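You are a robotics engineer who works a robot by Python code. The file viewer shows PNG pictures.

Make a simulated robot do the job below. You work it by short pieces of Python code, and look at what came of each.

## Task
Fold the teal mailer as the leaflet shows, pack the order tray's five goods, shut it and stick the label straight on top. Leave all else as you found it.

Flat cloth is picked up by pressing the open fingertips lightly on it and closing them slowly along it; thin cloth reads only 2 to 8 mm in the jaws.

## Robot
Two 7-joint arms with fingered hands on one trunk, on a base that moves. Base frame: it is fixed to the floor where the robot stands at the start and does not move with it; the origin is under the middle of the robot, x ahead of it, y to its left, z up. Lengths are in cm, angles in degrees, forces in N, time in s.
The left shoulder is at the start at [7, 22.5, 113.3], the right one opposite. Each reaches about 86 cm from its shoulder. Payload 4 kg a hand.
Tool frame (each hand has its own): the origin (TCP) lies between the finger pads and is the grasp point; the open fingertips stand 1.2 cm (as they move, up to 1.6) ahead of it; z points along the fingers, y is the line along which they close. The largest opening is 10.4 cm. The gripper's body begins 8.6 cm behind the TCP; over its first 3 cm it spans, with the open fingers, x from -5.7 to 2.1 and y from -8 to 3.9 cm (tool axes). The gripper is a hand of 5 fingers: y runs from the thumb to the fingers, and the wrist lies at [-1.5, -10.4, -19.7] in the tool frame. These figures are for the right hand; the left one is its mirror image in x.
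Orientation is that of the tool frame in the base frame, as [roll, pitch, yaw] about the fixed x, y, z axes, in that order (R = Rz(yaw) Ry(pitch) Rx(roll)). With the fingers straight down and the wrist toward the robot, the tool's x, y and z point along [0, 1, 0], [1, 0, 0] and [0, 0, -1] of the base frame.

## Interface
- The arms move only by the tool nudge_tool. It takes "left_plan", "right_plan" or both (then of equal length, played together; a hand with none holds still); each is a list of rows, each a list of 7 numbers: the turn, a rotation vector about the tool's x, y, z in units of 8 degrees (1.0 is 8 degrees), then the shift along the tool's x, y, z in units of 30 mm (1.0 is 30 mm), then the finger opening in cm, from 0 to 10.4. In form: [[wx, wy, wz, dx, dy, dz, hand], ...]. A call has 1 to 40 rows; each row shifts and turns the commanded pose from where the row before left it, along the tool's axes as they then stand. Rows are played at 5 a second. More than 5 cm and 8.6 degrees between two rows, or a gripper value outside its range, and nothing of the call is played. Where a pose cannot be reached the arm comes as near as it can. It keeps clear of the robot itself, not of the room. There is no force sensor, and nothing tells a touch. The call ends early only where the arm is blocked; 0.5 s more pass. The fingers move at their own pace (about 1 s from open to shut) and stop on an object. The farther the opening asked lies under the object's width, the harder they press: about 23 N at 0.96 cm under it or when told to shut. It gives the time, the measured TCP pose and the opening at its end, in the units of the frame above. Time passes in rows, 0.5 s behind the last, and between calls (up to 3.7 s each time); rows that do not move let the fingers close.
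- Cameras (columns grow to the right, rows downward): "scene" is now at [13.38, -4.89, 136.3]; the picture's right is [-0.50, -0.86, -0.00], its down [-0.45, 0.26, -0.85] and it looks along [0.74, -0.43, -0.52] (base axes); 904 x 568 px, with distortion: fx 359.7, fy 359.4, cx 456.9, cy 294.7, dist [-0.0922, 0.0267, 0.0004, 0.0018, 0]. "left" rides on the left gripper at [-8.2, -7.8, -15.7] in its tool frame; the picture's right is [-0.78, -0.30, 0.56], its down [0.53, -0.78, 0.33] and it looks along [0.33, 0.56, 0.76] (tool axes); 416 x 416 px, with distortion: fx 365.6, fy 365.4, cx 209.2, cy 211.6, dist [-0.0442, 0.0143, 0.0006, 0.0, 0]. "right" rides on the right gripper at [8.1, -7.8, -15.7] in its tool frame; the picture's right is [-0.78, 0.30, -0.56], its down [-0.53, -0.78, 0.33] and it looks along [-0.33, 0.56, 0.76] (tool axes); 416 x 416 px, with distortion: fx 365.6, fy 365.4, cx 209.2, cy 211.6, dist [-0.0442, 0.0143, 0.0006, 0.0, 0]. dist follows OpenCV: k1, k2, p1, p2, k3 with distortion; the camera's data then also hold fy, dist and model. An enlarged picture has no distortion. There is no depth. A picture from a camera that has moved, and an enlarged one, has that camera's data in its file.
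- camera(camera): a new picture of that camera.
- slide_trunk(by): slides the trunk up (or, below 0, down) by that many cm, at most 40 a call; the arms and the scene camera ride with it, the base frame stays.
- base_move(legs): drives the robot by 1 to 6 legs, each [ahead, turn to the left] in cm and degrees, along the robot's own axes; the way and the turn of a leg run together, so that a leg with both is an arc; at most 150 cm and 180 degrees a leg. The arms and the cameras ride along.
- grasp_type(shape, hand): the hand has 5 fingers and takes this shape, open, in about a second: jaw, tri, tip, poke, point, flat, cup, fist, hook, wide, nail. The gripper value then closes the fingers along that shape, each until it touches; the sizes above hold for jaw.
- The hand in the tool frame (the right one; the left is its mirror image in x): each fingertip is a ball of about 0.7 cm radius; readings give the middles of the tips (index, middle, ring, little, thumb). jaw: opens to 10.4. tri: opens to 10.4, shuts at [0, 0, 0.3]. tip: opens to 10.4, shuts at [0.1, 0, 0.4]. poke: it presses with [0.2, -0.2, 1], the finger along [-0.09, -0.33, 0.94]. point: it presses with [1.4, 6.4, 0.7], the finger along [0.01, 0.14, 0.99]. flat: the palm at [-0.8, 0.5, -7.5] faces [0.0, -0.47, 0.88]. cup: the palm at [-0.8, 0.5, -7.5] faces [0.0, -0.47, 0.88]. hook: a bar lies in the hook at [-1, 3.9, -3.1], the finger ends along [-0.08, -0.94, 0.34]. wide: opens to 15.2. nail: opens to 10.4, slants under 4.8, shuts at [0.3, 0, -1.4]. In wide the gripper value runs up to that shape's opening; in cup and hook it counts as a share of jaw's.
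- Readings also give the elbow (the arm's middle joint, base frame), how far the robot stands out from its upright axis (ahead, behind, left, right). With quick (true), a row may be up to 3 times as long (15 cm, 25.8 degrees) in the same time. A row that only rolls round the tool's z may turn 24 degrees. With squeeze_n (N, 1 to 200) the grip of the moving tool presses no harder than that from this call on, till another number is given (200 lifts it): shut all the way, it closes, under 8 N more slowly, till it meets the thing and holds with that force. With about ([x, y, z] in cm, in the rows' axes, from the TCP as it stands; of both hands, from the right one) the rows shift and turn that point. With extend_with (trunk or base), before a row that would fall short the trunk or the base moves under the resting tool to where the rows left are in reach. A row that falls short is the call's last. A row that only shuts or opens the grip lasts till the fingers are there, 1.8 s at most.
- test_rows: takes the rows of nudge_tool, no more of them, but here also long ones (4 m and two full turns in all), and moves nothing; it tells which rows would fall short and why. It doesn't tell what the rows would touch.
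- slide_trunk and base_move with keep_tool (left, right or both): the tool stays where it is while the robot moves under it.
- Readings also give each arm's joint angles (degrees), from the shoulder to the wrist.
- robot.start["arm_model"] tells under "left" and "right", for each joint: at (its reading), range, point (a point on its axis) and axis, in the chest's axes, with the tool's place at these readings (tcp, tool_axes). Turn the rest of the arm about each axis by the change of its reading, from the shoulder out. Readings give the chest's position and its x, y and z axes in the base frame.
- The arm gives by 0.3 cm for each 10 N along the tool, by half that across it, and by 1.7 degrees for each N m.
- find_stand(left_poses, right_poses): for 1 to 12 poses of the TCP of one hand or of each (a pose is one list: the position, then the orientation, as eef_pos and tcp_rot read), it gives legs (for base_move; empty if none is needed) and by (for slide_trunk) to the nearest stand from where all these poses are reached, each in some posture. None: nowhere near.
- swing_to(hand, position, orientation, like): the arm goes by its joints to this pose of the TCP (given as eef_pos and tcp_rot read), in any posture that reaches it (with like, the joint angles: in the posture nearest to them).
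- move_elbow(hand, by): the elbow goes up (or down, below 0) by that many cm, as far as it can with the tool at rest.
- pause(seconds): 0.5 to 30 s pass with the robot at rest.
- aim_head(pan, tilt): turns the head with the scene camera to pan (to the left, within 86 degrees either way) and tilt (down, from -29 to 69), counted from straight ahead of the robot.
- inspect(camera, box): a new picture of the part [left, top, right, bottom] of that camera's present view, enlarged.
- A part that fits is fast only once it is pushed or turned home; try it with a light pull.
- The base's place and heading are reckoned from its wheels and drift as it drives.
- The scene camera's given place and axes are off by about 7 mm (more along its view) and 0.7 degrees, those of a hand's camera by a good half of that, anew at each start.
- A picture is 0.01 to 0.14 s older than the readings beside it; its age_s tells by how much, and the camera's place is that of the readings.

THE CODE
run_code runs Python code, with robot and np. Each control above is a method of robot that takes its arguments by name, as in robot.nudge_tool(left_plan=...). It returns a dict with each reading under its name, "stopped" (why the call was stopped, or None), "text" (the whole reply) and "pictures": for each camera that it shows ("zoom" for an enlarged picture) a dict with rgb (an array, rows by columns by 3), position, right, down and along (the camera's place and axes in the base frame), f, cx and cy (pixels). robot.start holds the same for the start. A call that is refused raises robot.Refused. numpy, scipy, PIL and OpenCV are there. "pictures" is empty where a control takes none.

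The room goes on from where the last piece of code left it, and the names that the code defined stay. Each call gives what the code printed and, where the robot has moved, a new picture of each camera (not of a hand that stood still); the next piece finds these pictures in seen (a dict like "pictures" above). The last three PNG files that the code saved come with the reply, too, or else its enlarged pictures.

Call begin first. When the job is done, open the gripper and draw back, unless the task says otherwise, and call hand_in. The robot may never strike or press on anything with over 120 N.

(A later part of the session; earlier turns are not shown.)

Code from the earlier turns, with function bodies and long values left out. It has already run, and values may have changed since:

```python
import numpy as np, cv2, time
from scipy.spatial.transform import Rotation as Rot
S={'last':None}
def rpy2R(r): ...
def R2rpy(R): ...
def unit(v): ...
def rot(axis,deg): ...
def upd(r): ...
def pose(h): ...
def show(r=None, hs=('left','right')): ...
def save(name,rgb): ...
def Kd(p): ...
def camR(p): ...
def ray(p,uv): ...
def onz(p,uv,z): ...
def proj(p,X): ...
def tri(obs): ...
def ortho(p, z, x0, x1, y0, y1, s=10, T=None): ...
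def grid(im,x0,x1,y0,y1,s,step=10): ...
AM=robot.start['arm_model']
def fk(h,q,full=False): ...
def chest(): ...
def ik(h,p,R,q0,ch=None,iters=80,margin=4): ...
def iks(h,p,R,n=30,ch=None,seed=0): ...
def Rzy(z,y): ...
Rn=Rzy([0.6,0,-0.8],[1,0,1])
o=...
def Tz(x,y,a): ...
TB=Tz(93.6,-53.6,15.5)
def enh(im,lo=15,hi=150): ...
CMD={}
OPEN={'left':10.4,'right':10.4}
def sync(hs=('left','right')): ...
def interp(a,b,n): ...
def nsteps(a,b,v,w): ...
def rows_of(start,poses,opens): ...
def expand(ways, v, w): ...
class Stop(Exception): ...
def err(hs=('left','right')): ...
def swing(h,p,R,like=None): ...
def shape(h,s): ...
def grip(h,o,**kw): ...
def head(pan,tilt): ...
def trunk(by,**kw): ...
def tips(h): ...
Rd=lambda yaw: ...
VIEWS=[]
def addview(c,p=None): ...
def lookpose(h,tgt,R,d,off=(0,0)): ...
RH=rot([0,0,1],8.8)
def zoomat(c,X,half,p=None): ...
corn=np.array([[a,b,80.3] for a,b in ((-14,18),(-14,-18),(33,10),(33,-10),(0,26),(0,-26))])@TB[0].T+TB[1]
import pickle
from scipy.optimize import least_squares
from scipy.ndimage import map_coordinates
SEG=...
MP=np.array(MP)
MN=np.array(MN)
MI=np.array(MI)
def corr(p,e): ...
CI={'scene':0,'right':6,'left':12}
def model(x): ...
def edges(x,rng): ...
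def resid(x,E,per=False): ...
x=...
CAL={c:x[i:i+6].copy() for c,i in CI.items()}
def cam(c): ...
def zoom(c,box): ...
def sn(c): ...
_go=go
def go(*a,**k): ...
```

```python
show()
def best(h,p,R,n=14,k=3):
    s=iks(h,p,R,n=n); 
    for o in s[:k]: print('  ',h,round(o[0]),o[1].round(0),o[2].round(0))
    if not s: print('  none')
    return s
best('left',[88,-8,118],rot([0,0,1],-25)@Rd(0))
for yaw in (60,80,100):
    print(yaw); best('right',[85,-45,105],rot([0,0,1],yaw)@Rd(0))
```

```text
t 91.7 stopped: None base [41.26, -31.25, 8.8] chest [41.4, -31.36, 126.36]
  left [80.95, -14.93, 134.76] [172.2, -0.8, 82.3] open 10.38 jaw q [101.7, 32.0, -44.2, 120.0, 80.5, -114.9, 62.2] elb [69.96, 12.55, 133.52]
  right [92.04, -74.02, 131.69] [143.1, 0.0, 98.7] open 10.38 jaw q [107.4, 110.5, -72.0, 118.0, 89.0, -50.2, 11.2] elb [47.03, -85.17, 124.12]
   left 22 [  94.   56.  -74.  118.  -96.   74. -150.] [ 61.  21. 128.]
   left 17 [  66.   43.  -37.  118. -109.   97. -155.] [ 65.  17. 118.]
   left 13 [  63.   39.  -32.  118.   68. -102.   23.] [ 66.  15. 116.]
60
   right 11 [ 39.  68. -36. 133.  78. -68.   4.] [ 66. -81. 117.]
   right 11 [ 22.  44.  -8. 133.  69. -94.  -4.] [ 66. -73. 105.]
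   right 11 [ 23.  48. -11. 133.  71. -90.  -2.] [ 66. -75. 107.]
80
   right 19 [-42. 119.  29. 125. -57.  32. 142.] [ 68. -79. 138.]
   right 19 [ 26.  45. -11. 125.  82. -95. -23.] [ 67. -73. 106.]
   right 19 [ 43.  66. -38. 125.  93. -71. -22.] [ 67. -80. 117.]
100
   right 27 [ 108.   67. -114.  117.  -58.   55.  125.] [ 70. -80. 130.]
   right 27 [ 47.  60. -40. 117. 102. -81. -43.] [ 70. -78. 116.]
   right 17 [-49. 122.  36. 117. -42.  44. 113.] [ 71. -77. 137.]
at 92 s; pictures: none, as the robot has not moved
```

```python
swing('left',[88,-8,120],rot([0,0,1],-25)@Rd(0),like=[66,43,-37,118,68,-102,23])
Rv=rot([0,0,1],80)@rot([0,1,0],0)@Rd(0)
swing('right',[86,-45,112],Rv,like=[43,66,-38,125,93,-71,-22]); show()
trunk(-22,keep_tool='right'); show()
head(-25,10)
def handpic(h,c='scene',half=6,box=((-6,-8,-12),(3,8,2))):
    p,R=pose(h); B=np.array([[x,y,z] for x in (box[0][0],box[1][0]) for y in (box[0][1],box[1][1]) for z in (box[0][2],box[1][2])])
    return zoomat(c,B@R.T+p,half)
def toolview(z,h,plane='yz',off=0,s=22,lim=(-10,10,-15,3)):
    # rectify onto the tool's plane; picture: down=+z, right=+y (or +x)
    p,R=pose(h)
    A=np.stack([-R[:,2],-R[:,1],R[:,0]],1) if plane=='yz' else np.stack([-R[:,2],-R[:,0],R[:,1]],1)
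    return grid(ortho(z,off,-lim[3],-lim[2],-lim[1],-lim[0],s,(A,p)),-lim[3],-lim[2],-lim[1],-lim[0],s,2)
ims=[]
for sh,ops in (('jaw',(10.4,0)),('nail',(4.5,0)),('point',(10.4,)),('poke',(10.4,))):
    shape('right',sh)
    for o in ops:
        grip('right',o); ims.append(toolview(handpic('right'),'right'))
save('a.png',np.vstack([np.hstack(ims[:3]),np.hstack(ims[3:6])]))
```

```text
t 95.7 stopped: None base [41.26, -31.25, 8.8] chest [41.52, -31.19, 126.5]
  left [88.04, -8.0, 120.04] [179.9, 0.0, 65.2] open 10.38 jaw q [79.0, 49.2, -50.2, 116.6, 78.7, -89.1, 28.3] elb [63.57, 19.2, 123.18]
  right [85.98, -45.01, 112.08] [-180.0, 0.1, 170.0] open 10.38 jaw q [52.9, 62.1, -34.4, 122.4, 98.9, -81.8, -17.8] elb [70.14, -78.78, 118.06]
t 99.5 stopped: None base [41.26, -31.25, 8.8] chest [41.35, -31.24, 104.56]
  left [87.89, -8.07, 98.07] [179.7, 0.0, 65.3] open 10.4 jaw q [79.5, 49.3, -50.6, 116.5, 78.8, -88.8, 28.3] elb [63.78, 19.21, 101.51]
  right [86.02, -44.99, 112.05] [180.0, -0.3, 170.0] open 10.38 jaw q [90.4, 46.6, -34.1, 101.5, 111.8, -107.6, -4.4] elb [78.51, -71.93, 106.25]
right jaw open 10.38 tips [[0.58, 5.76, 0.28], [-1.07, 5.87, 0.38], [-2.85, 5.86, 0.01], [-4.34, 5.71, -1.9], [-0.02, -5.89, 0.16]]
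right open 10.38 tips [[0.58, 5.76, 0.28], [-1.07, 5.87, 0.38], [-2.85, 5.86, 0.01], [-4.34, 5.71, -1.9], [-0.02, -5.89, 0.16]]
right open 0.01 tips [[0.59, 0.4, 0.39], [-1.14, 0.28, 0.41], [-2.64, 0.4, -0.01], [-4.24, 0.56, -1.23], [0.09, -0.75, 0.41]]
right nail open 9.41 tips [[0.08, 5.37, 0.39], [-0.9, -0.46, -4.59], [-2.52, -0.64, -5.31], [-3.52, -0.84, -5.79], [-0.04, -5.45, 0.32]]
right open 4.35 tips [[0.16, 2.41, -1.5], [-0.92, -0.38, -4.93], [-2.48, -0.73, -5.83], [-3.77, -0.88, -6.4], [0.04, -2.69, -1.27]]
right open 0.0 tips [[0.47, 0.54, -1.28], [-0.93, -0.39, -4.74], [-2.47, -0.61, -5.46], [-3.6, -0.8, -6.19], [0.21, -0.72, -1.34]]
right point open 0.0 tips [[1.42, 6.38, -0.05], [-0.94, -0.71, -5.46], [-2.54, -0.95, -5.89], [-3.82, -1.07, -6.06], [1.9, 3.3, -2.79]]
right open 0.0 tips [[1.44, 6.31, -0.03], [-0.84, -0.72, -5.7], [-2.59, -0.88, -6.35], [-3.75, -1.01, -6.69], [1.76, 3.04, -2.7]]
right poke open 0.0 tips [[0.22, 0.51, 0.43], [-0.87, -0.33, -4.19], [-2.54, -0.65, -4.89], [-3.82, -0.73, -5.59], [1.02, -0.04, -4.0]]
right open 0.0 tips [[0.26, 0.13, 0.28], [-0.92, -0.31, -4.7], [-2.49, -0.71, -5.49], [-3.73, -0.81, -6.21], [0.62, -0.24, -4.15]]
at 115 s; pictures: scene, right, left, a.png
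```

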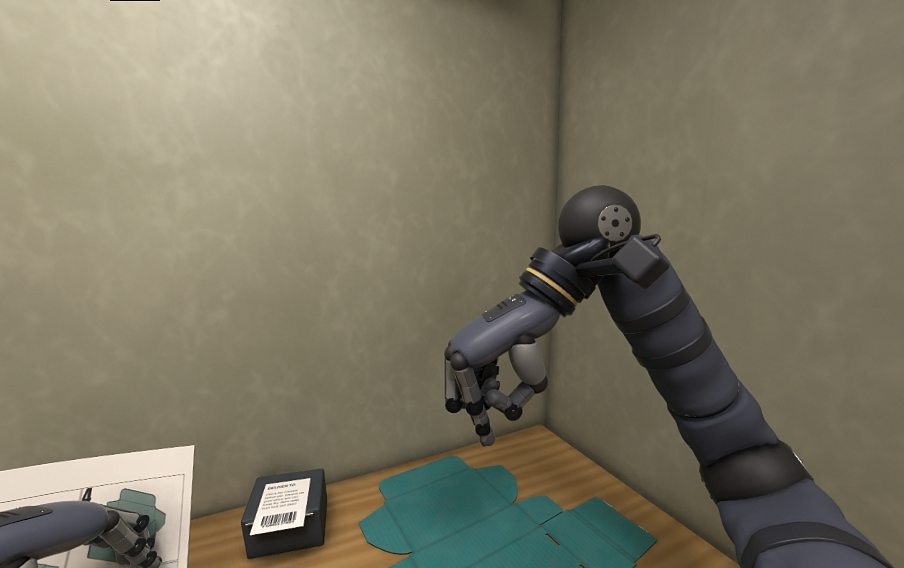

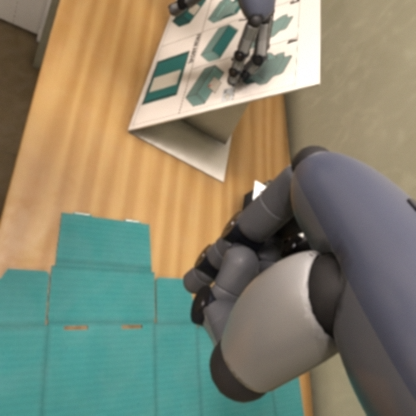

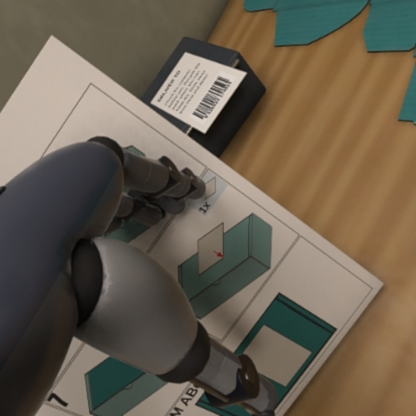

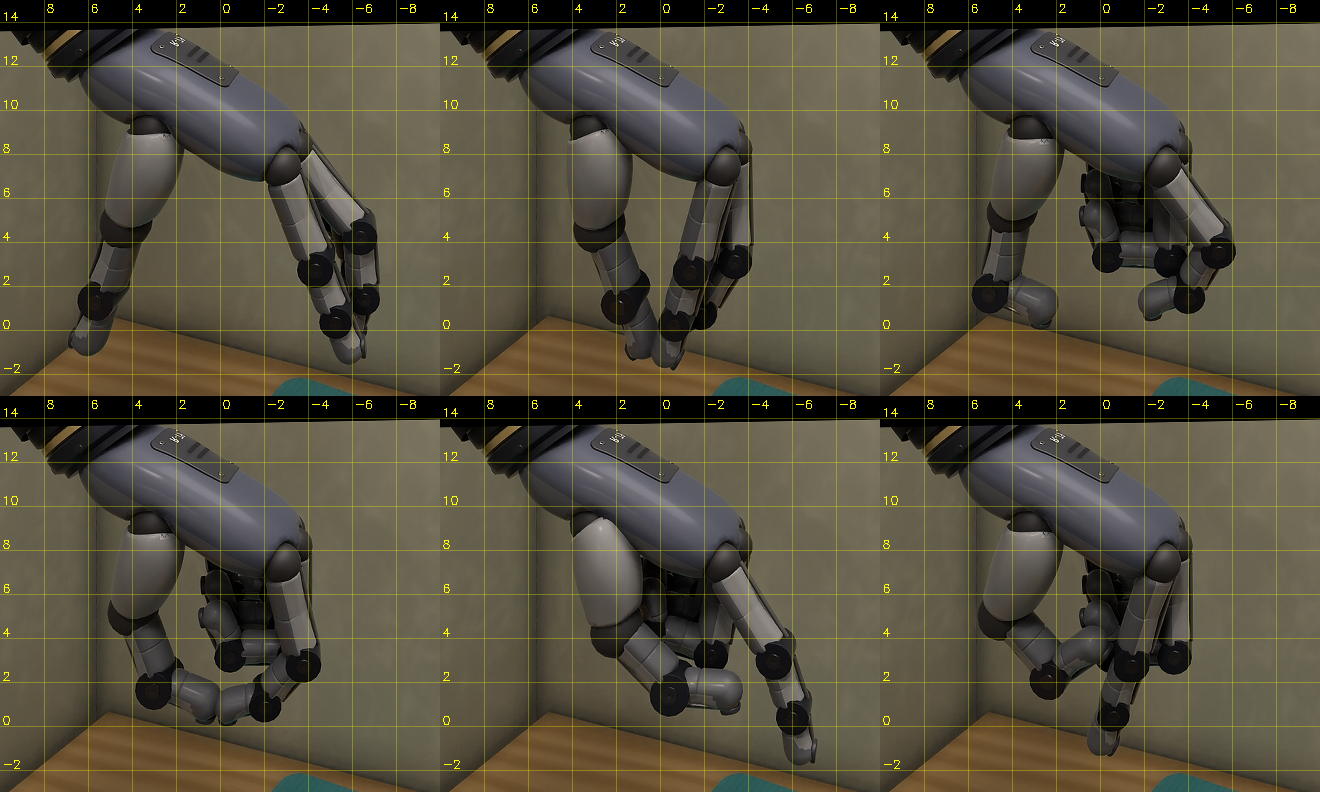

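```python
print(tips('left'))
p,R=pose('left'); sync()
go(left=[(p+[-4,-3,5],R),(p+[-5,-5,18],R)])
ims=[]
shape('right','nail')
for o in (6,4.5,2.5):
    grip('right',o); upd(robot.pause(seconds=.5)); print(S['last']['right_fingertips']); ims.append(toolview(handpic('right',box=((-1,-5,-4),(1,5,1)),half=10),'right',s=70,lim=(-6,6,-4,1)))
save('a.png',np.vstack(ims))
trunk(22,keep_tool='both'); sync(); head(-5,45); p=cam('scene')
old=corr(VIEWS[8][1],CAL['scene'])
for uv in ((377,475),(380,349),(401,399),(213,431)): print(uv)
save('b.png',p['rgb']); LV=p
```

```text
[[ 93.05 -10.93  97.7 ]
 [ 93.87  -9.51  97.62]
 [ 94.53  -7.98  98.  ]
 [ 95.    -6.53  99.9 ]
 [ 82.65  -5.51  97.79]]
  left at [ 82.94 -12.92 115.93] err [-0.12  0.1  -0.06] rot [ 0.04  0.09 -0.  ] op 10.4
right nail open 9.24 tips [[0.0, 5.82, 0.35], [-0.92, -0.31, -4.7], [-2.49, -0.71, -5.49], [-3.59, -0.77, -6.19], [-0.08, -5.59, 0.18]]
right open 6.0 tips [[-0.04, 3.62, -0.48], [-0.92, -0.31, -4.7], [-2.49, -0.71, -5.49], [-3.59, -0.77, -6.19], [0.05, -3.78, -0.6]]
[[-0.04, 3.62, -0.48], [-0.92, -0.31, -4.7], [-2.49, -0.71, -5.49], [-3.59, -0.77, -6.19], [0.05, -3.78, -0.6]]
right open 4.26 tips [[0.08, 2.82, -1.37], [-0.96, -0.36, -4.78], [-2.47, -0.71, -5.57], [-3.72, -0.86, -6.14], [0.12, -2.89, -1.45]]
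[[0.13, 2.97, -1.36], [-0.91, -0.35, -4.63], [-2.43, -0.68, -5.52], [-3.64, -0.71, -6.13], [0.04, -2.99, -1.39]]
right open 2.38 tips [[0.24, 1.82, -1.46], [-1.01, -0.38, -4.84], [-2.55, -0.77, -5.59], [-3.68, -0.81, -6.14], [0.2, -2.03, -1.41]]
[[0.16, 2.02, -1.33], [-0.98, -0.38, -4.68], [-2.49, -0.7, -5.55], [-3.68, -0.81, -6.14], [0.2, -2.03, -1.41]]
(377, 475)
(380, 349)
(401, 399)
(213, 431)
at 129 s; pictures: scene, right, left, a.png, b.png
```

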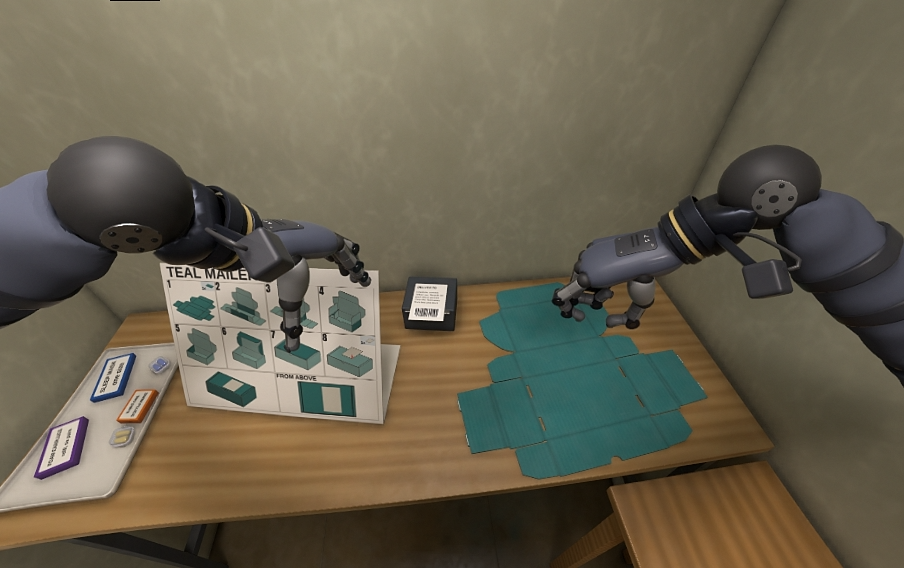

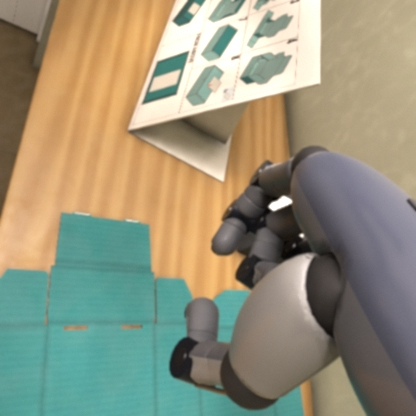

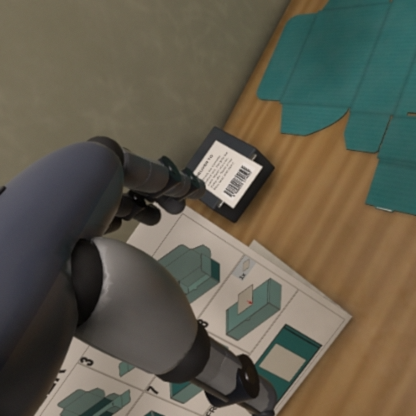

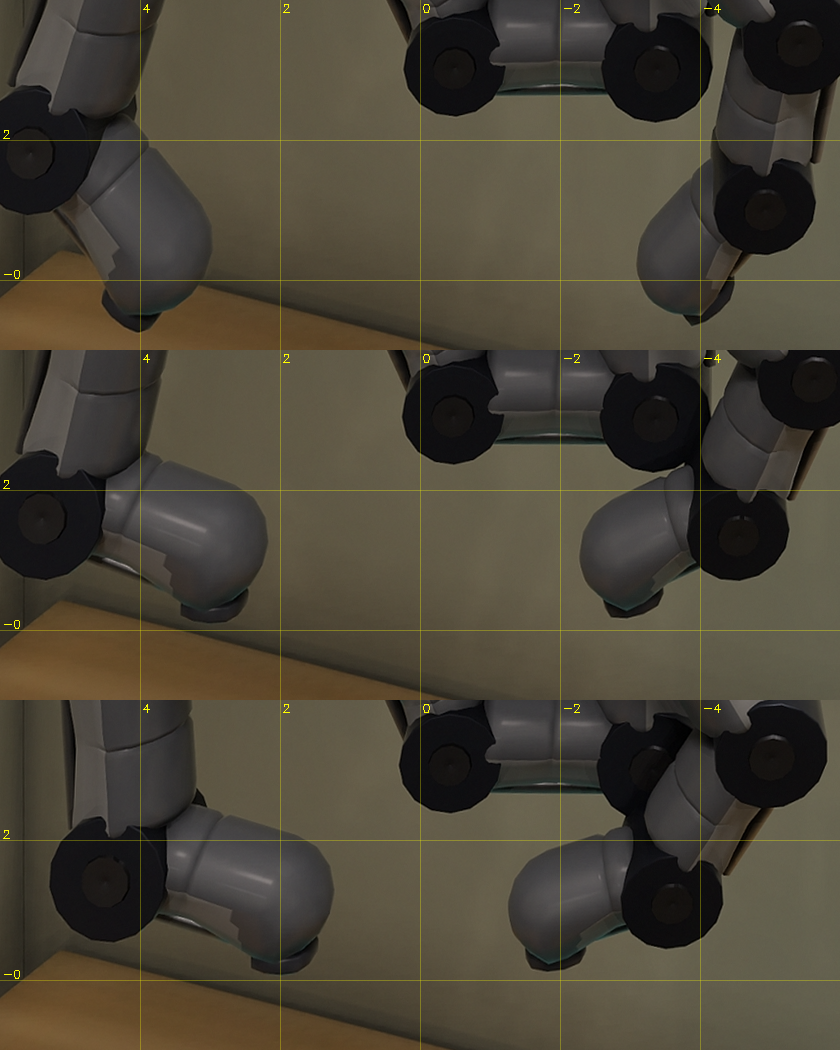

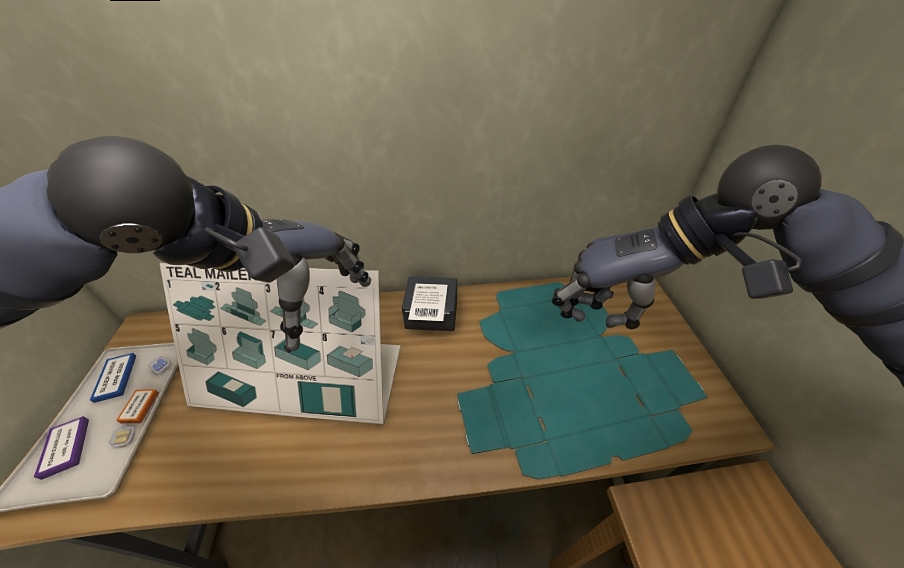

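```python
ZT=79.9
print('leaflet before',onz(old,[(377,475),(401,399),(213,434)],ZT)); print('now',onz(LV,[(383,423),(398,346),(187,405)],ZT))
print('top right',tri([(old,(380,349)),(LV,(378,272))]))
print('table',onz(LV,[(772,448),(500,486),(150,527),(652,276),(470,283)],ZT), 'side',onz(LV,[(609,488),(768,462)],75.3))
Zp=zoom('scene',[385,265,475,340]); save('a.png',Zp['rgb'])
Zq=zoom('right',[0,0,416,416])
save('b.png',grid(ortho(LV,ZT,60,135,-95,10,9),60,135,-95,10,9,5))
```

```text
leaflet before [[ 80.47 -10.55  79.9 ]
 [ 99.19 -12.71  79.9 ]
 [ 85.91  31.38  79.9 ]]
now [[ 85.77 -13.25  79.9 ]
 [104.51 -12.86  79.9 ]
 [ 85.77  29.04  79.9 ]]
top right (array([ 86.82, -17.31, 118.2 ]), array([1.04, 1.04]))
table [[ 84.5  -88.02  79.9 ]
 [ 75.68 -35.83  79.9 ]
 [ 63.93  22.31  79.9 ]
 [133.08 -79.62  79.9 ]
 [126.76 -28.47  79.9 ]] side [[ 77.68 -56.5   75.3 ]
 [ 83.61 -89.68  75.3 ]]
at 129 s; pictures: a.png, b.png
```

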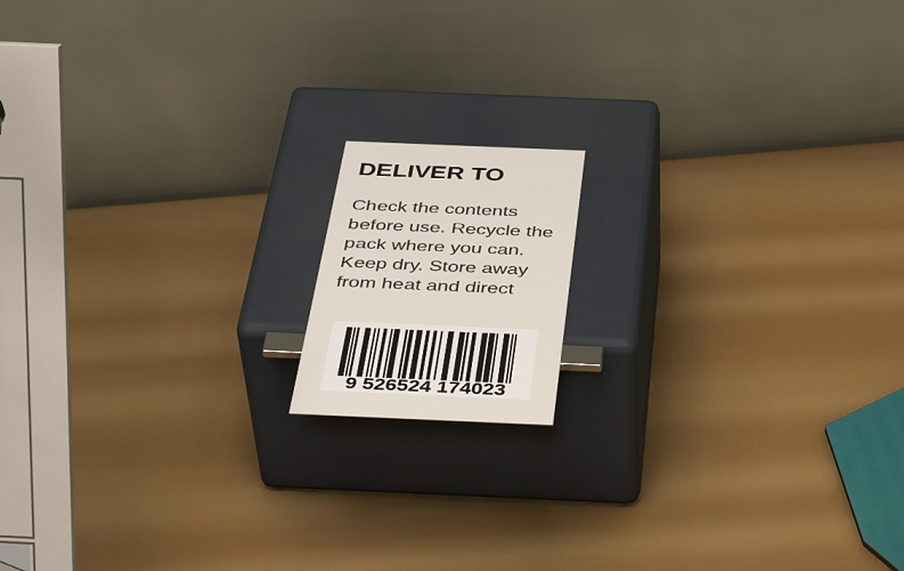

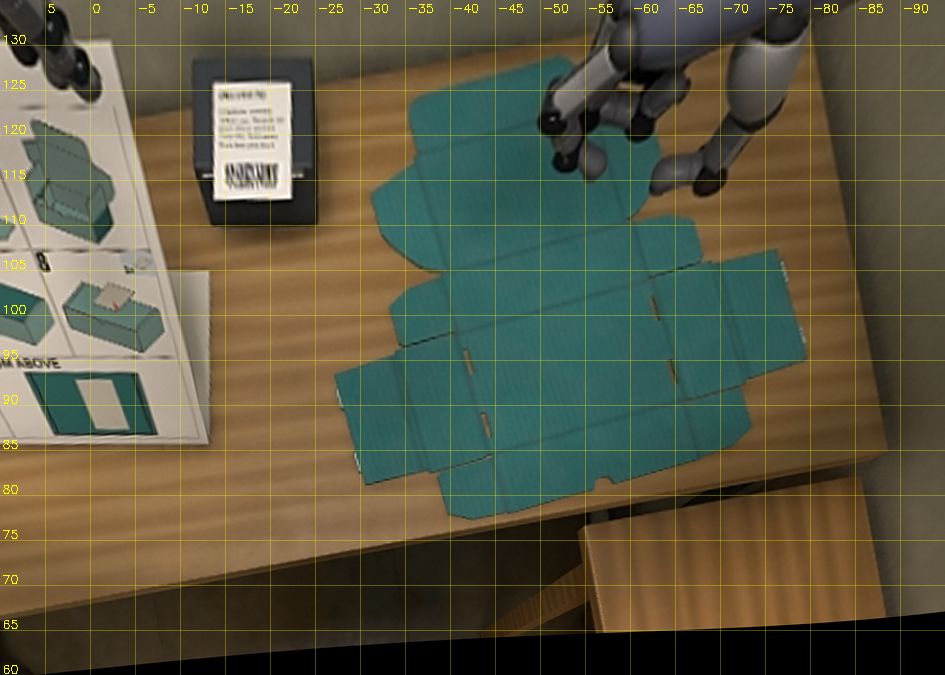

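```python
lib4=r'''
# ---------- table frame
WF={'a':10.2,'o':np.array([84.4,-88.0,0.])}
def RW(): return rot([0,0,1],WF['a'])
def w2b(p): return np.array(p,float)@RW().T+WF['o']
def b2w(p): return (np.array(p,float)-WF['o'])@RW()
def orthoW(p,z,u0,u1,v0,v1,s=10,step=5,e=None):
    im=ortho(p,z,u0,u1,v0,v1,s,(RW(),WF['o']))
    return grid(im if e is None else enh(im,*e),u0,u1,v0,v1,s,step)
# ---------- hand spheres
MCP=[(1.0,2.8,-7.8),(-1.1,3.0,-8.5),(-3,2.8,-8.3),(-4.8,2.2,-8.3),(0,-3.2,-9.3)]
CURL=[[(-1,3.3,-3.4),(-1,0.3,-3.3),(-.9,-.5,-5)],[(-2.7,2.8,-3.6),(-2.6,0.1,-3.8),(-2.5,-.7,-5.6)],[(-4.2,2,-4.5),(-3.9,0,-4.6),(-3.7,-.8,-6.2)]]
JO=[[(.8,4.3,-3.1),(.7,5.2,-.9),(.6,5.9,.3)],[(-1.1,6.2,-4.2),(-1.1,6.3,-1.3),(-1.1,5.9,.4)],[(-2.9,5.6,-4.2),(-2.9,6.1,-1.6),(-2.85,5.9,0)],[(-4.5,4.4,-5.2),(-4.4,5.2,-3.4),(-4.3,5.7,-1.9)],[(0,-4.3,-4.9),(0,-5.7,-1.7),(0,-5.95,.2)]]
JS=[[(.8,1.5,-3.1),(.7,.9,-.9),(.6,.7,.4)],[(-1.1,3.3,-3.3),(-1.1,1.8,-.9),(-1.1,.7,.4)],[(-2.8,2.8,-3.5),(-2.7,1.6,-1.3),(-2.7,.8,0)],[(-4.5,1.9,-4.6),(-4.3,1.3,-2.7),(-4.2,1,-1.2)],[(0,-2.9,-4.8),(0,-1.9,-1.5),(0,-.8,.3)]]
def fingers(sh,o):
    t=np.clip(o/10.4,0,1); J=np.array(JS)*(1-t)+np.array(JO)*t
    if sh=='jaw': return J
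    if sh=='tri': return np.array([J[0],J[1],CURL[1],CURL[2],J[4]])
    if sh=='tip': F=np.array([J[0]]+CURL+[J[4]]); F[0,:,0]-=[.1,.35,.5]; return F
    if sh=='point': return np.array([[(1.2,5.0,-3.5),(1.35,5.9,-1.2),(1.44,6.33,0)]]+CURL+[[(1.3,-2.2,-4.9),(1.7,.3,-2.5),(1.8,3.1,-2.7)]])
    if sh=='poke': return np.array([[(.7,1.4,-3.1),(.4,.6,-.9),(.25,.1,.3)]]+CURL+[[(.3,-4.6,-5.2),(.6,-2.3,-2.6),(.6,-.24,-4.15)]])
    if sh=='nail': return np.array([[(.6,3.6+o*.4,-3.4),(.3,2+o*.5,-1.6),(.2,.7+o*.5,-1.35)]]+CURL+[[(0,-4-o*.15,-5.2),(0,-3-o*.5,-2),(0.1,-.75-o*.5,-1.4)]])
FN=['index','middle','ring','little','thumb']
_HS={}
def hand_spheres(h,sh,o):
    key=(h,sh,round(o,1))
    if key in _HS: return _HS[key]
    F=fingers(sh,o); C=[];Rr=[];N=[]
    for i in range(5):
        ch=[np.array(MCP[i])]+list(F[i]); rr=[.95,.88,.75,.7] if i<4 else [1.3,1.15,.9,.76]
        for k in range(3):
            n=(4,3,2)[k]
            for t in np.arange(n)/n:
                C.append(ch[k]*(1-t)+ch[k+1]*t); Rr.append(rr[k]*(1-t)+rr[k+1]*t+(0.35*np.sin(np.pi*t) if i==4 and k==0 else 0)); N.append(FN[i]+str(k))
        C.append(ch[3]); Rr.append(rr[3]); N.append(FN[i]+'tip')
    for x in (.5,-1.8,-4.0):
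        for t in np.linspace(0,1,4): C.append([x,2-6.3*t,-8.8-3.2*t]); Rr.append(1.6); N.append('palm')
    for c,r,n in (((-1.5,-7,-15.2),3.9,'cuff'),((-1.5,-10.4,-19.7),4.7,'wrist'),((8.6,-8.7,-17),2.8,'camera'),((4.5,-7.8,-16.3),1.5,'camera')): C.append(c); Rr.append(r); N.append(n)
    C=np.array(C,float)
    if h=='left': C[:,0]*=-1
    _HS[key]=(C,np.array(Rr),N); return _HS[key]
def placed(h,p,R,sh=None,o=None,elbow=None):
    sh=sh or S['last'][h+'_shape']; o=OPEN[h] if o is None else o
    C,r,N=hand_spheres(h,sh,o); C=C@R.T+p
    if elbow is not None:
        w=C[N.index('wrist')]; ts=np.linspace(.15,1,7); C=np.r_[C,w+(elbow-w)*ts[:,None]]; r=np.r_[r,4.3+1.9*ts]; N=N+['forearm']*7
    return C,r,N
def sdbox(P,lo,hi):
    lo=np.array(lo);hi=np.array(hi); q=np.abs(P-(lo+hi)/2)-(hi-lo)/2
    return np.linalg.norm(np.maximum(q,0),axis=-1)+np.minimum(q.max(-1),0)
ROOM={}
def room_d(Cb):
    P=b2w(Cb); D={}
    D['table']=sdbox(P,[0,0,76.5],[50,143,ZT]); D['side']=sdbox(P,[-90,-1,0],[-1,33,75.6]); D['backwall']=51-P[:,0]; D['rightwall']=P[:,1]+1; D['leftwall']=np.where(P[:,0]>-15,145-P[:,1],155-P[:,1])
    o,a=ROOM['printer']; D['printer']=sdbox((P-o)@rot([0,0,1],a),[0,0,79],[11,12,86.8])
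    o,a=ROOM['leaflet']; Q=(P-o)@rot([0,0,1],a); n=unit([-0.87,0,0.49]); D['leaflet']=np.maximum(sdbox(Q,[0,0,79],[19.5,42.5,109]),(Q-[0,0,ZT])@n)
    return D
def clear(h,p,R,sh=None,o=None,elbow=None):
    C,r,N=placed(h,p,R,sh,o,elbow); out={}
    for k,d in room_d(C).items():
        i=np.argmin(d-r); out[k]=(float(d[i]-r[i]),N[i])
    return out
def draw_hand(im,p,h,pos=None,col=(255,255,0),**k):
    a,R=pos or pose(h); C,r,N=placed(h,a,R,**k); uv=proj(p,C); d=(C-p['position'])@p['along']
    for (u,v),rr,dd in zip(uv,r,d):
        if dd>2 and abs(u)<3000 and abs(v)<3000: cv2.circle(im,(int(u),int(v)),int(rr*p['f']/dd),col,1)
    return im
'''
open('lib4.py','w').write(lib4); exec(lib4)
print('leaflet',b2w([[85.77,-13.25,0],[85.77,29.04,0],[80.47,-10.55,0],[85.91,31.38,0]]))
print('printer',b2w(onz(Zp,[(637,502),(262,488)],ZT)))
for z in (86,86.5,87,87.5): print(z,b2w(onz(Zp,[(637,343),(238,328),(659,102),(293,88)],z))[:,:2].ravel())
pz=handpic('right'); save('a.png',draw_hand(pz['rgb'].copy(),pz,'right',o=2.4))
save('b.png',orthoW(LV,ZT,-8,55,-5,95,9))
print('leaflet top',tri([(LV,(378,272)),(sn('right'),(321,84))]))
```

```text
leaflet [[ 14.59  73.33   0.  ]
 [ 22.07 114.95   0.  ]
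 [  9.85  76.92   0.  ]
 [ 22.63 117.23   0.  ]]
printer [[36.05 57.08 79.9 ]
 [37.94 68.76 79.9 ]]
86 [37.19 56.9  39.17 68.83 47.81 55.06 49.87 67.  ]
86.5 [36.73 56.95 38.69 68.77 47.26 55.11 49.3  66.96]
87 [36.27 56.99 38.22 68.72 46.71 55.17 48.74 66.92]
87.5 [35.81 57.03 37.74 68.66 46.17 55.23 48.17 66.89]
leaflet top (array([100.69, -13.3 , 106.15]), array([0.22, 0.22]))
at 129 s; pictures: a.png, b.png
```

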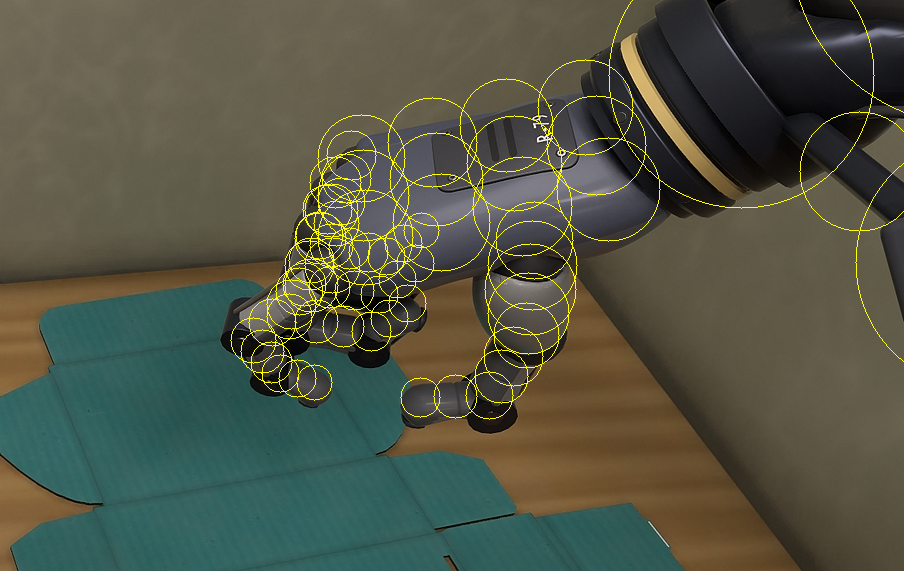

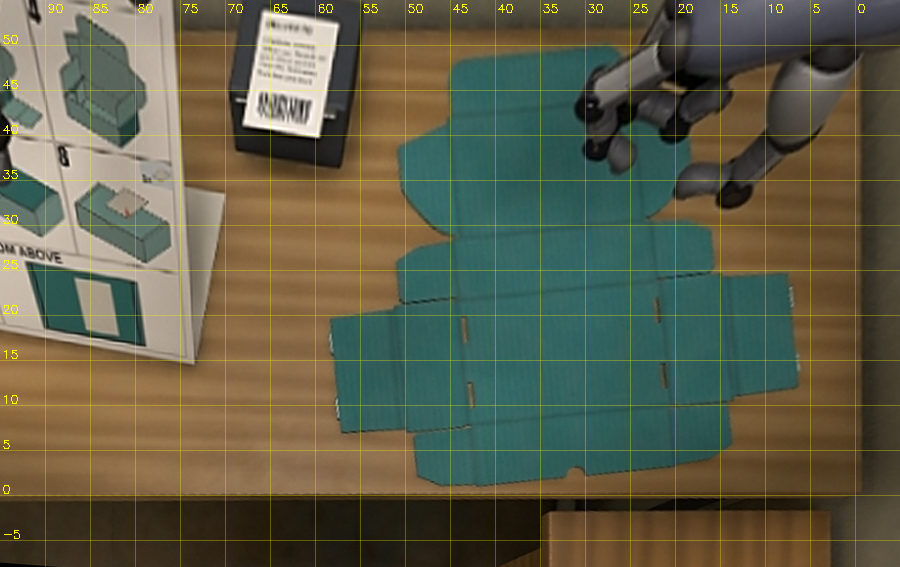

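```python
ROOM['printer']=(np.array([36.05,57.08,0]),-9.2); ROOM['leaflet']=(np.array([14.59,73.33,0]),-10.0)
lib5=r'''
SC=0.995
def mir(P): return [(a,-b) for a,b in P][::-1]
PAN={}
def addp(n,par,poly,pt=None,out=None): PAN[n]=dict(par=par,poly=np.array([(a,b,0) for a,b in poly])*SC,pt=None if pt is None else np.array([*pt,0.])*SC,ax=None if out is None else np.cross([*out,0.],[0,0,1.]))
addp('base',None,[(-6.95,-11.4),(-6.95,11.4),(6.95,11.4),(6.95,-11.4)])
addp('F','base',[(-6.95,-11.15),(-13.8,-11.15),(-13.8,-1.1),(-13,-.8),(-12.7,0),(-13,.8),(-13.8,1.1),(-13.8,11.15),(-6.95,11.15)],(-6.95,0),(-1,0))
addp('B','base',[(6.95,-11.15),(13.75,-11.15),(13.75,11.15),(6.95,11.15)],(6.95,0),(1,0))
addp('lid','B',[(13.75,-10.3),(27.25,-10.3),(27.25,10.3),(13.75,10.3)],(13.75,0),(1,0))
addp('tuck','lid',[(27.25,-9.85),(31.2,-9.85),(32.8,-9.2),(33.35,-7.6),(33.35,7.6),(32.8,9.2),(31.2,9.85),(27.25,9.85)],(27.25,0),(1,0))
for s,n in ((1,'L'),(-1,'R')):
    m=(lambda P:P) if s>0 else mir
    ear=[(7.2,11.15),(13.6,11.15),(13.3,15.1),(12,17.6),(7.6,17.6),(7.2,17.2)]
    addp('eF'+n,'F',m([(-a,b) for a,b in ear]),(0,s*11.15),(0,s)); addp('eB'+n,'B',m(ear),(0,s*11.15),(0,s))
    addp('o'+n,'base',m([(-7.1,11.4),(7.1,11.4),(7.1,18.3),(-7.1,18.3)]),(0,s*11.4),(0,s))
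    addp('s'+n,'o'+n,m([(-6.7,18.3),(6.7,18.3),(6.7,18.95),(-6.7,18.95)]),(0,s*18.3),(0,s))
    addp('i'+n,'s'+n,m([(-6.7,18.95),(6.7,18.95),(6.38,25.55),(4.9,25.55),(4.75,25.88),(2.45,25.88),(2.3,25.55),(-2.3,25.55),(-2.45,25.88),(-4.75,25.88),(-4.9,25.55),(-6.38,25.55)]),(0,s*18.95),(0,s))
    addp('w'+n,'lid',m([(13.9,10.3),(26.5,10.3),(24.35,16.2),(19.5,16.2),(17.8,15.25),(16.2,14.15),(15.2,13.2),(14.4,12.2),(14,11.3)]),(0,s*10.3),(0,s))
BOX={k:0. for k in PAN if k!='base'}
BOX.update(u=0.,v=0.,th=0.,z=0.,rx=0.,ry=0.)
def frames(B=None):
    # blank coordinates -> table frame
    B=B or BOX; T={'base':(rot([0,0,1],B['th'])@rot([1,0,0],B['rx'])@rot([0,1,0],B['ry']),np.array([B['u'],B['v'],ZT+.1+B['z']]))}
    for n,P in PAN.items():
        if n=='base': continue
        R,t=T[P['par']]; Ri=rot(P['ax'],B[n]); T[n]=(R@Ri,t+R@(P['pt']-Ri@P['pt']))
    return T
def bpt(n,a,b,c=0,**ch):
    R,t=frames(dict(BOX,**ch))[n]; return R@np.array([a*SC,b*SC,c])+t
def bax(n,**ch): return frames(dict(BOX,**ch))[n][0]
def bx(a,b,z):
    return rot([0,0,1],BOX['th'])@np.array([a,b,0.])+[BOX['u'],BOX['v'],ZT+z]
def bR(R=np.eye(3)): return rot([0,0,1],BOX['th'])@R
def polyd(Q,poly):
    A=poly[:,:2]; Bb=np.roll(A,-1,0); e=Bb-A; w=Q[:,None,:2]-A[None]; t=np.clip((w*e).sum(-1)/(e*e).sum(-1),0,1)
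    d=np.linalg.norm(w-t[...,None]*e,axis=-1).min(1)
    c=((A[None,:,1]>Q[:,None,1])!=(Bb[None,:,1]>Q[:,None,1]))&(w[...,0]<e[None,:,0]*w[...,1]/np.where(np.abs(e[:,1])<1e-9,1e-9,e[:,1])[None])
    ins=c.sum(1)%2==1
    return np.hypot(np.where(ins,0,d),Q[:,2])
def box_clear(h,p,R,sh=None,o=None,B=None):
    C,r,N=placed(h,p,R,sh,o); C=b2w(C); out={}
    for n,(Rr,t) in frames(B).items():
        d=polyd((C-t)@Rr,PAN[n]['poly'])-r-.08; i=np.argmin(d); out[n]=(float(d[i]),N[i])
    return out
def draw_box(p,B=None,im=None,col=(255,60,255),only=None):
    im=p['rgb'].copy() if im is None else im
    for n,(R,t) in frames(B).items():
        if only and n not in only: continue
        P=PAN[n]['poly']; P=np.concatenate([np.linspace(a,b,4,endpoint=False) for a,b in zip(P,np.roll(P,-1,0))]); X=w2b(P@R.T+t)
        if ((X-p['position'])@p['along']).min()<2: continue
        cv2.polylines(im,[np.clip(proj(p,X)*16,-60000,60000).astype(np.int32)],True,col,1,cv2.LINE_AA,4)
    return im
def boxpts(B=None,only=None): return w2b(np.concatenate([PAN[n]['poly']@R.T+t for n,(R,t) in frames(B).items() if not only or n in only]))
# ---------- moves in table frame
def W(p,R,o=None): return (w2b(p),RW()@R,o)
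def cw(h): return b2w(CMD[h][0]),RW().T@CMD[h][1]
def mw(h): p,R=pose(h); return b2w(p),RW().T@R
def tipsW(h): return b2w(tips(h))
def loc(h,x): return np.array([-x[0],x[1],x[2]]) if h=='left' else np.array(x,float)
def at(h,x,p,R,o=None): return W(np.array(p,float)-R@loc(h,x),R,o)
def check(left=None,right=None,sh=None,B=None,lim=1.0,q0=None,start=None,verbose=True,box=True):
    ways={h:(x if isinstance(x,list) else [x]) for h,x in (('left',left),('right',right)) if x is not None}
    old=dict(CMD)
    if start: CMD.update(start)
    try: PS,OP=expand(ways,2.,8.)
    finally: CMD.update(old)
    res={}
    for h in ways:
        q=np.array(S['last'][h+'_joint angles'] if q0 is None else q0); rg=np.array(AM[h]['range']); m={}; worst=0; mm=99; oh='left' if h=='right' else 'right'
        for k,((p,R),o) in enumerate(zip(PS[h],OP[h])):
            q,e,a,el=ik(h,p,R,q,iters=12,margin=2); worst=max(worst,e,a/3); mm=min(mm,np.minimum(q-rg[:,0],rg[:,1]-q).min())
            d=clear(h,p,R,sh,o,el)
            if box: d.update(box_clear(h,p,R,sh,o,B))
            po=PS[oh][k] if oh in ways else CMD[oh]; C1,r1,N1=placed(h,p,R,sh,o,el); C2,r2,N2=placed(oh,po[0],po[1],elbow=np.array(S['last'][oh+'_elbow']))
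            DD=np.linalg.norm(C1[:,None]-C2[None],axis=-1)-r1[:,None]-r2[None]; i,j=np.unravel_index(DD.argmin(),DD.shape); d['other']=(DD[i,j]-(1.5 if N1[i] in('camera','wrist','forearm','cuff') else 0),N1[i]+'/'+N2[j])
            for n,(dd,who) in d.items():
                if dd<m.get(n,(99,))[0]: m[n]=(round(float(dd),1),who,k)
        res[h]=m
        if verbose: print(' chk',h,'n',len(PS[h]),'ikerr %.1f margin %.0f'%(worst,mm),{n:v for n,v in m.items() if v[0]<(lim if n in PAN else max(lim,1.5))})
    return res
ROOMK=('side','backwall','rightwall','leftwall','printer','leaflet')
def sgo(left=None,right=None,allow=(),**k):
    res=check(left,right,verbose=k.pop('verbose',True))
    for h,m in res.items():
        for n in ROOMK+('table',):
            if n not in allow and m[n][0]<(0.8 if n!='table' else -0.6): raise Stop('room: %s %s %s'%(h,n,m[n]))
    return go(left=left,right=right,**k)
def Rdown(yaw): return rot([0,0,1],yaw)@rpy2R([180,0,90])
def look(pw=None,half=10,name='a.png',only=None,over=True,c='scene',margin=None):
    X=boxpts(only=only) if pw is None else w2b(np.array(pw,float).reshape(-1,3))
    z=zoomat(c,X,half); S['z']=z
    if name: save(name,draw_box(z) if over else z['rgb'])
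    return z
def aim(pw):
    c,C=chest(); d=C.T@(w2b(pw)-c)-[6,0,22]; return head(np.degrees(np.arctan2(d[1],d[0])),min(69,np.degrees(np.arctan2(-d[2],np.hypot(d[0],d[1])))))
'''
open('lib5.py','w').write(lib5); exec(lib5)
c=b2w([94.19,-53.372,0]); BOX.update(u=c[0],v=c[1],th=15.863-WF['a']); print({k:BOX[k] for k in ('u','v','th')})
print('robot',b2w(chest()[0]))
shape('right','jaw'); grip('right',10.4); sync()
Rh=Rdown(90)
wp=[at('right',(0,0,0),bx(1,0,12),bR(Rh)),at('right',(0,0,0),bx(1,0,2.5),bR(Rh))]
check(right=wp)
sgo(right=wp)
aim(bx(5,8,0)); look(); show()
```

```text
{'u': np.float64(15.7673653898054), 'v': np.float64(32.34706590503019), 'th': 5.663}
robot [-32.17  63.33 126.03]
right jaw open 9.16 tips [[0.54, 5.56, 0.29], [-1.16, 5.22, 0.39], [-2.69, 5.22, 0.16], [-4.29, 4.78, -1.38], [0.23, -5.76, 0.19]]
right open 9.62 tips [[0.59, 5.75, 0.28], [-1.07, 5.88, 0.48], [-2.68, 5.98, 0.04], [-4.31, 5.4, -1.87], [0.12, -5.88, 0.12]]
 chk right n 17 ikerr 0.0 margin 24 {'table': (1.4, 'middletip', 16)}
 chk right n 17 ikerr 0.0 margin 24 {'table': (1.4, 'middletip', 16)}
  right at [ 95.25 -53.16  82.44] err [ 0.1  -0.06  0.04] rot [ 0.11 -0.39 -0.26] op 9.62
t 134.2 stopped: None base [41.26, -31.25, 8.8] chest [41.57, -31.23, 126.26]
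  left [83.11, -13.03, 115.93] [179.9, 0.1, 65.2] open 10.4 jaw q [85.2, 51.4, -64.1, 129.9, 76.3, -82.1, 43.8] elb [62.83, 19.81, 125.27]
  right [95.27, -53.18, 82.43] [-180.0, 0.4, -164.4] open 9.62 jaw q [36.5, 46.2, -43.6, 71.6, 94.5, -79.1, -90.4] elb [70.61, -72.68, 107.7]
at 135 s; pictures: scene, right, a.png
```

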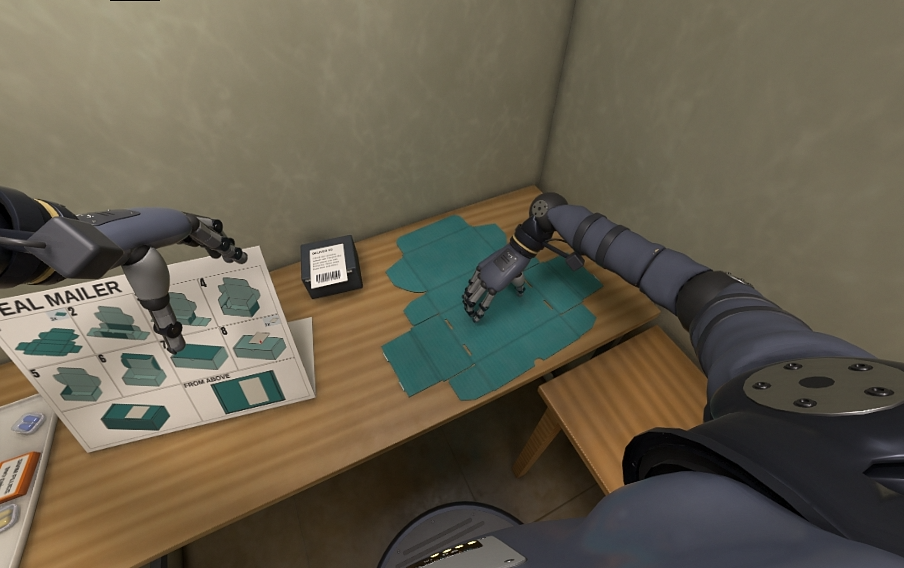

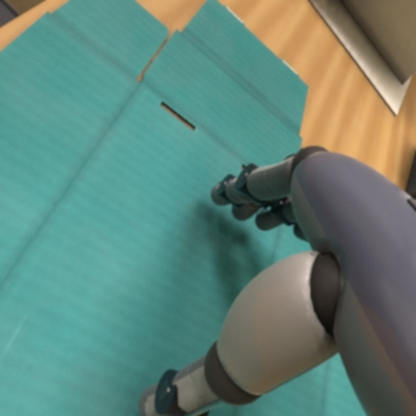

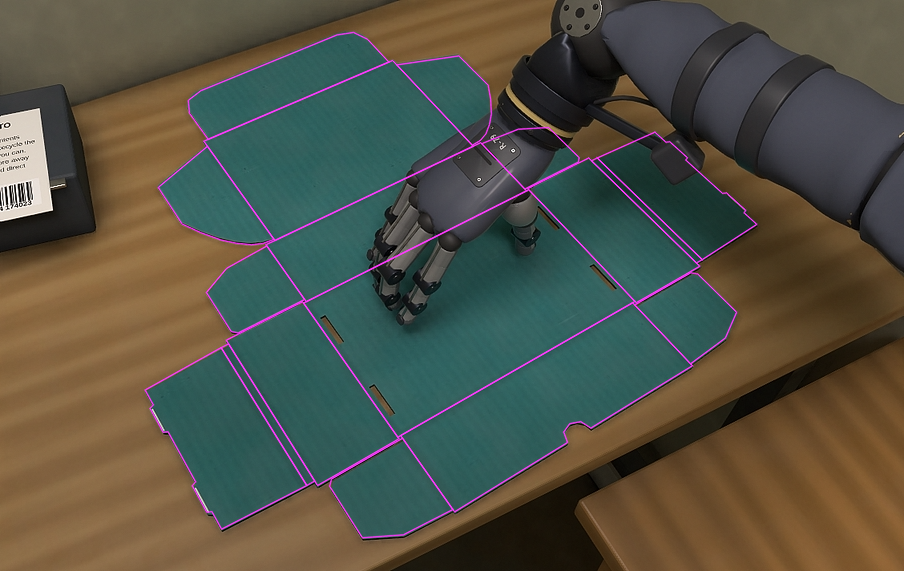

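```python
def probe(h,d,n,show_t=(0,1,4)):
    for i in range(n):
        p,R=cw(h); go(**{h:W(p+np.array(d),R)},quiet=True); m,Rm=mw(h); T=tipsW(h)
        print('cmd',cw(h)[0],'err',m-cw(h)[0],'rot',np.degrees(Rot.from_matrix(Rm@cw(h)[1].T).as_rotvec()).round(1),'tipz',T[list(show_t),2],'op',S['last'][h+'_opening'])
go(right=at('right',(0,0,0),bx(1,0,1.8),bR(Rh)))
probe('right',(0,0,-.15),7)
```

```text
right at [ 95.21 -53.08  81.9 ] err [0.06 0.02 0.2 ] rot [-0.02 -0.32 -0.36] op 9.62
cmd [16.76 32.45 81.55] err [ 0.06 -0.05  0.02] rot [ 0.  -0.4 -0.3] tipz [81.29 81.1  81.49] op 9.62
cmd [16.76 32.45 81.4 ] err [ 0.02 -0.15  0.21] rot [ 0.  -0.4 -0.3] tipz [81.33 81.14 81.53] op 9.62
cmd [16.76 32.45 81.25] err [ 0.2  -0.04  0.15] rot [ 0.  -0.4 -0.3] tipz [81.12 81.17 81.32] op 9.61
cmd [16.76 32.45 81.1 ] err [ 0.17 -0.01  0.32] rot [ 0.3 -0.5 -0.3] tipz [81.16 81.12 81.31] op 9.71
cmd [16.76 32.45 80.95] err [ 0.2  -0.04  0.45] rot [ 0.6 -0.6 -0.4] tipz [81.16 81.11 81.27] op 9.71
cmd [16.76 32.45 80.8 ] err [ 0.03 -0.26  0.61] rot [ 0.9 -0.6 -0.4] tipz [81.2  81.16 81.25] op 9.7
cmd [16.76 32.45 80.65] err [ 0.05 -0.21  0.73] rot [ 1.  -0.6 -0.4] tipz [81.18 81.26 81.21] op 9.68
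at 141 s; pictures: scene, right
```

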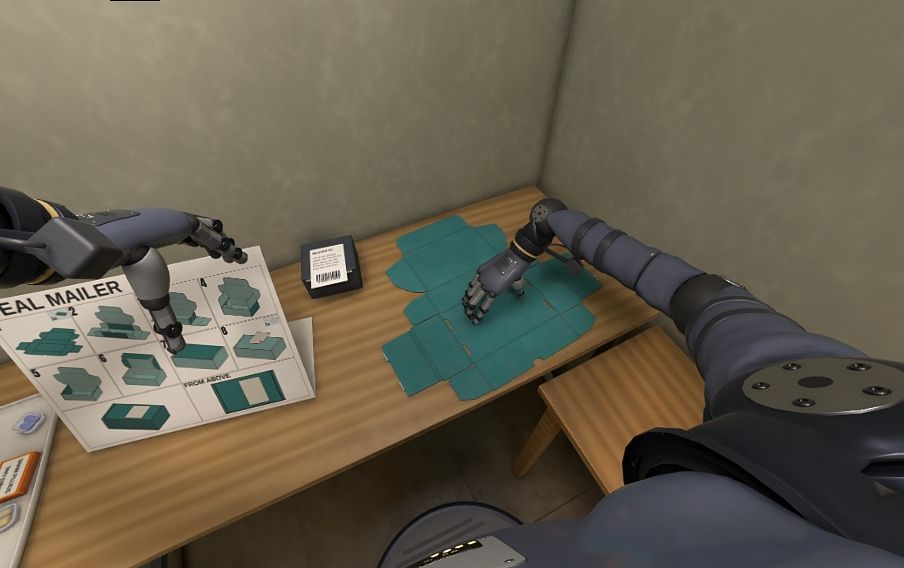

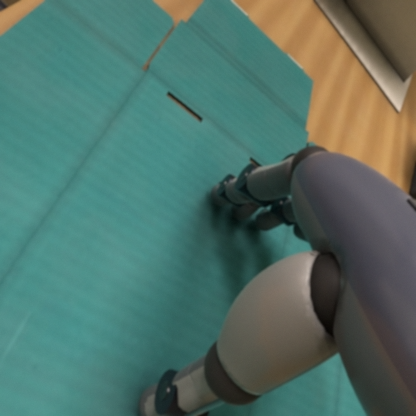

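```python
ZT=80.0
def carry(h,u,v,th,dz=0,v_=1.2,w_=3,B0=None):
    # move hand rigidly with the blank to a new blank pose
    p,R=cw(h); B0=B0 or BOX; Q=rot([0,0,1],th-B0['th'])
    return W(Q@(p-[B0['u'],B0['v'],0])+[u,v,dz],Q@R)
p,R=cw('right'); go(right=W(p+[0,0,.25],R))
wp=[carry('right',7,37,1),carry('right',5.5,44,0)]
sgo(right=wp,v=1.2,w=3,allow=('table',))
BOX.update(u=5.5,v=44,th=0)
look(); show()
```

```text
right at [ 95.33 -53.25  81.38] err [ 0.18 -0.15  0.48] rot [ 1.06 -0.43 -0.36] op 9.73
 chk right n 9 ikerr 0.0 margin 39 {'table': (-0.2, 'middletip', 8), 'base': (-0.4, 'middletip', 0), 'F': (-0.2, 'thumbtip', 8), 'eFL': (-0.3, 'indextip', 4), 'oL': (-0.4, 'middletip', 4), 'sL': (-0.4, 'middletip', 8), 'iL': (-0.1, 'middletip', 8)}
  right at [ 83.09 -43.62  81.23] err [ 0.08 -0.08  0.33] rot [ 0.37 -0.34  0.  ] op 9.68
t 147.0 stopped: None base [41.26, -31.25, 8.8] chest [41.38, -31.24, 126.15]
  left [83.2, -12.96, 116.02] [179.9, 0.1, 65.2] open 10.4 jaw q [85.2, 51.4, -64.1, 130.0, 76.2, -82.0, 43.8] elb [62.83, 19.81, 125.27]
  right [83.09, -43.62, 81.23] [179.7, 0.4, -169.8] open 9.68 jaw q [21.5, 51.1, -47.1, 103.1, 83.1, -61.1, -63.3] elb [64.69, -75.64, 106.29]
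at 147 s; pictures: scene, right, a.png
```

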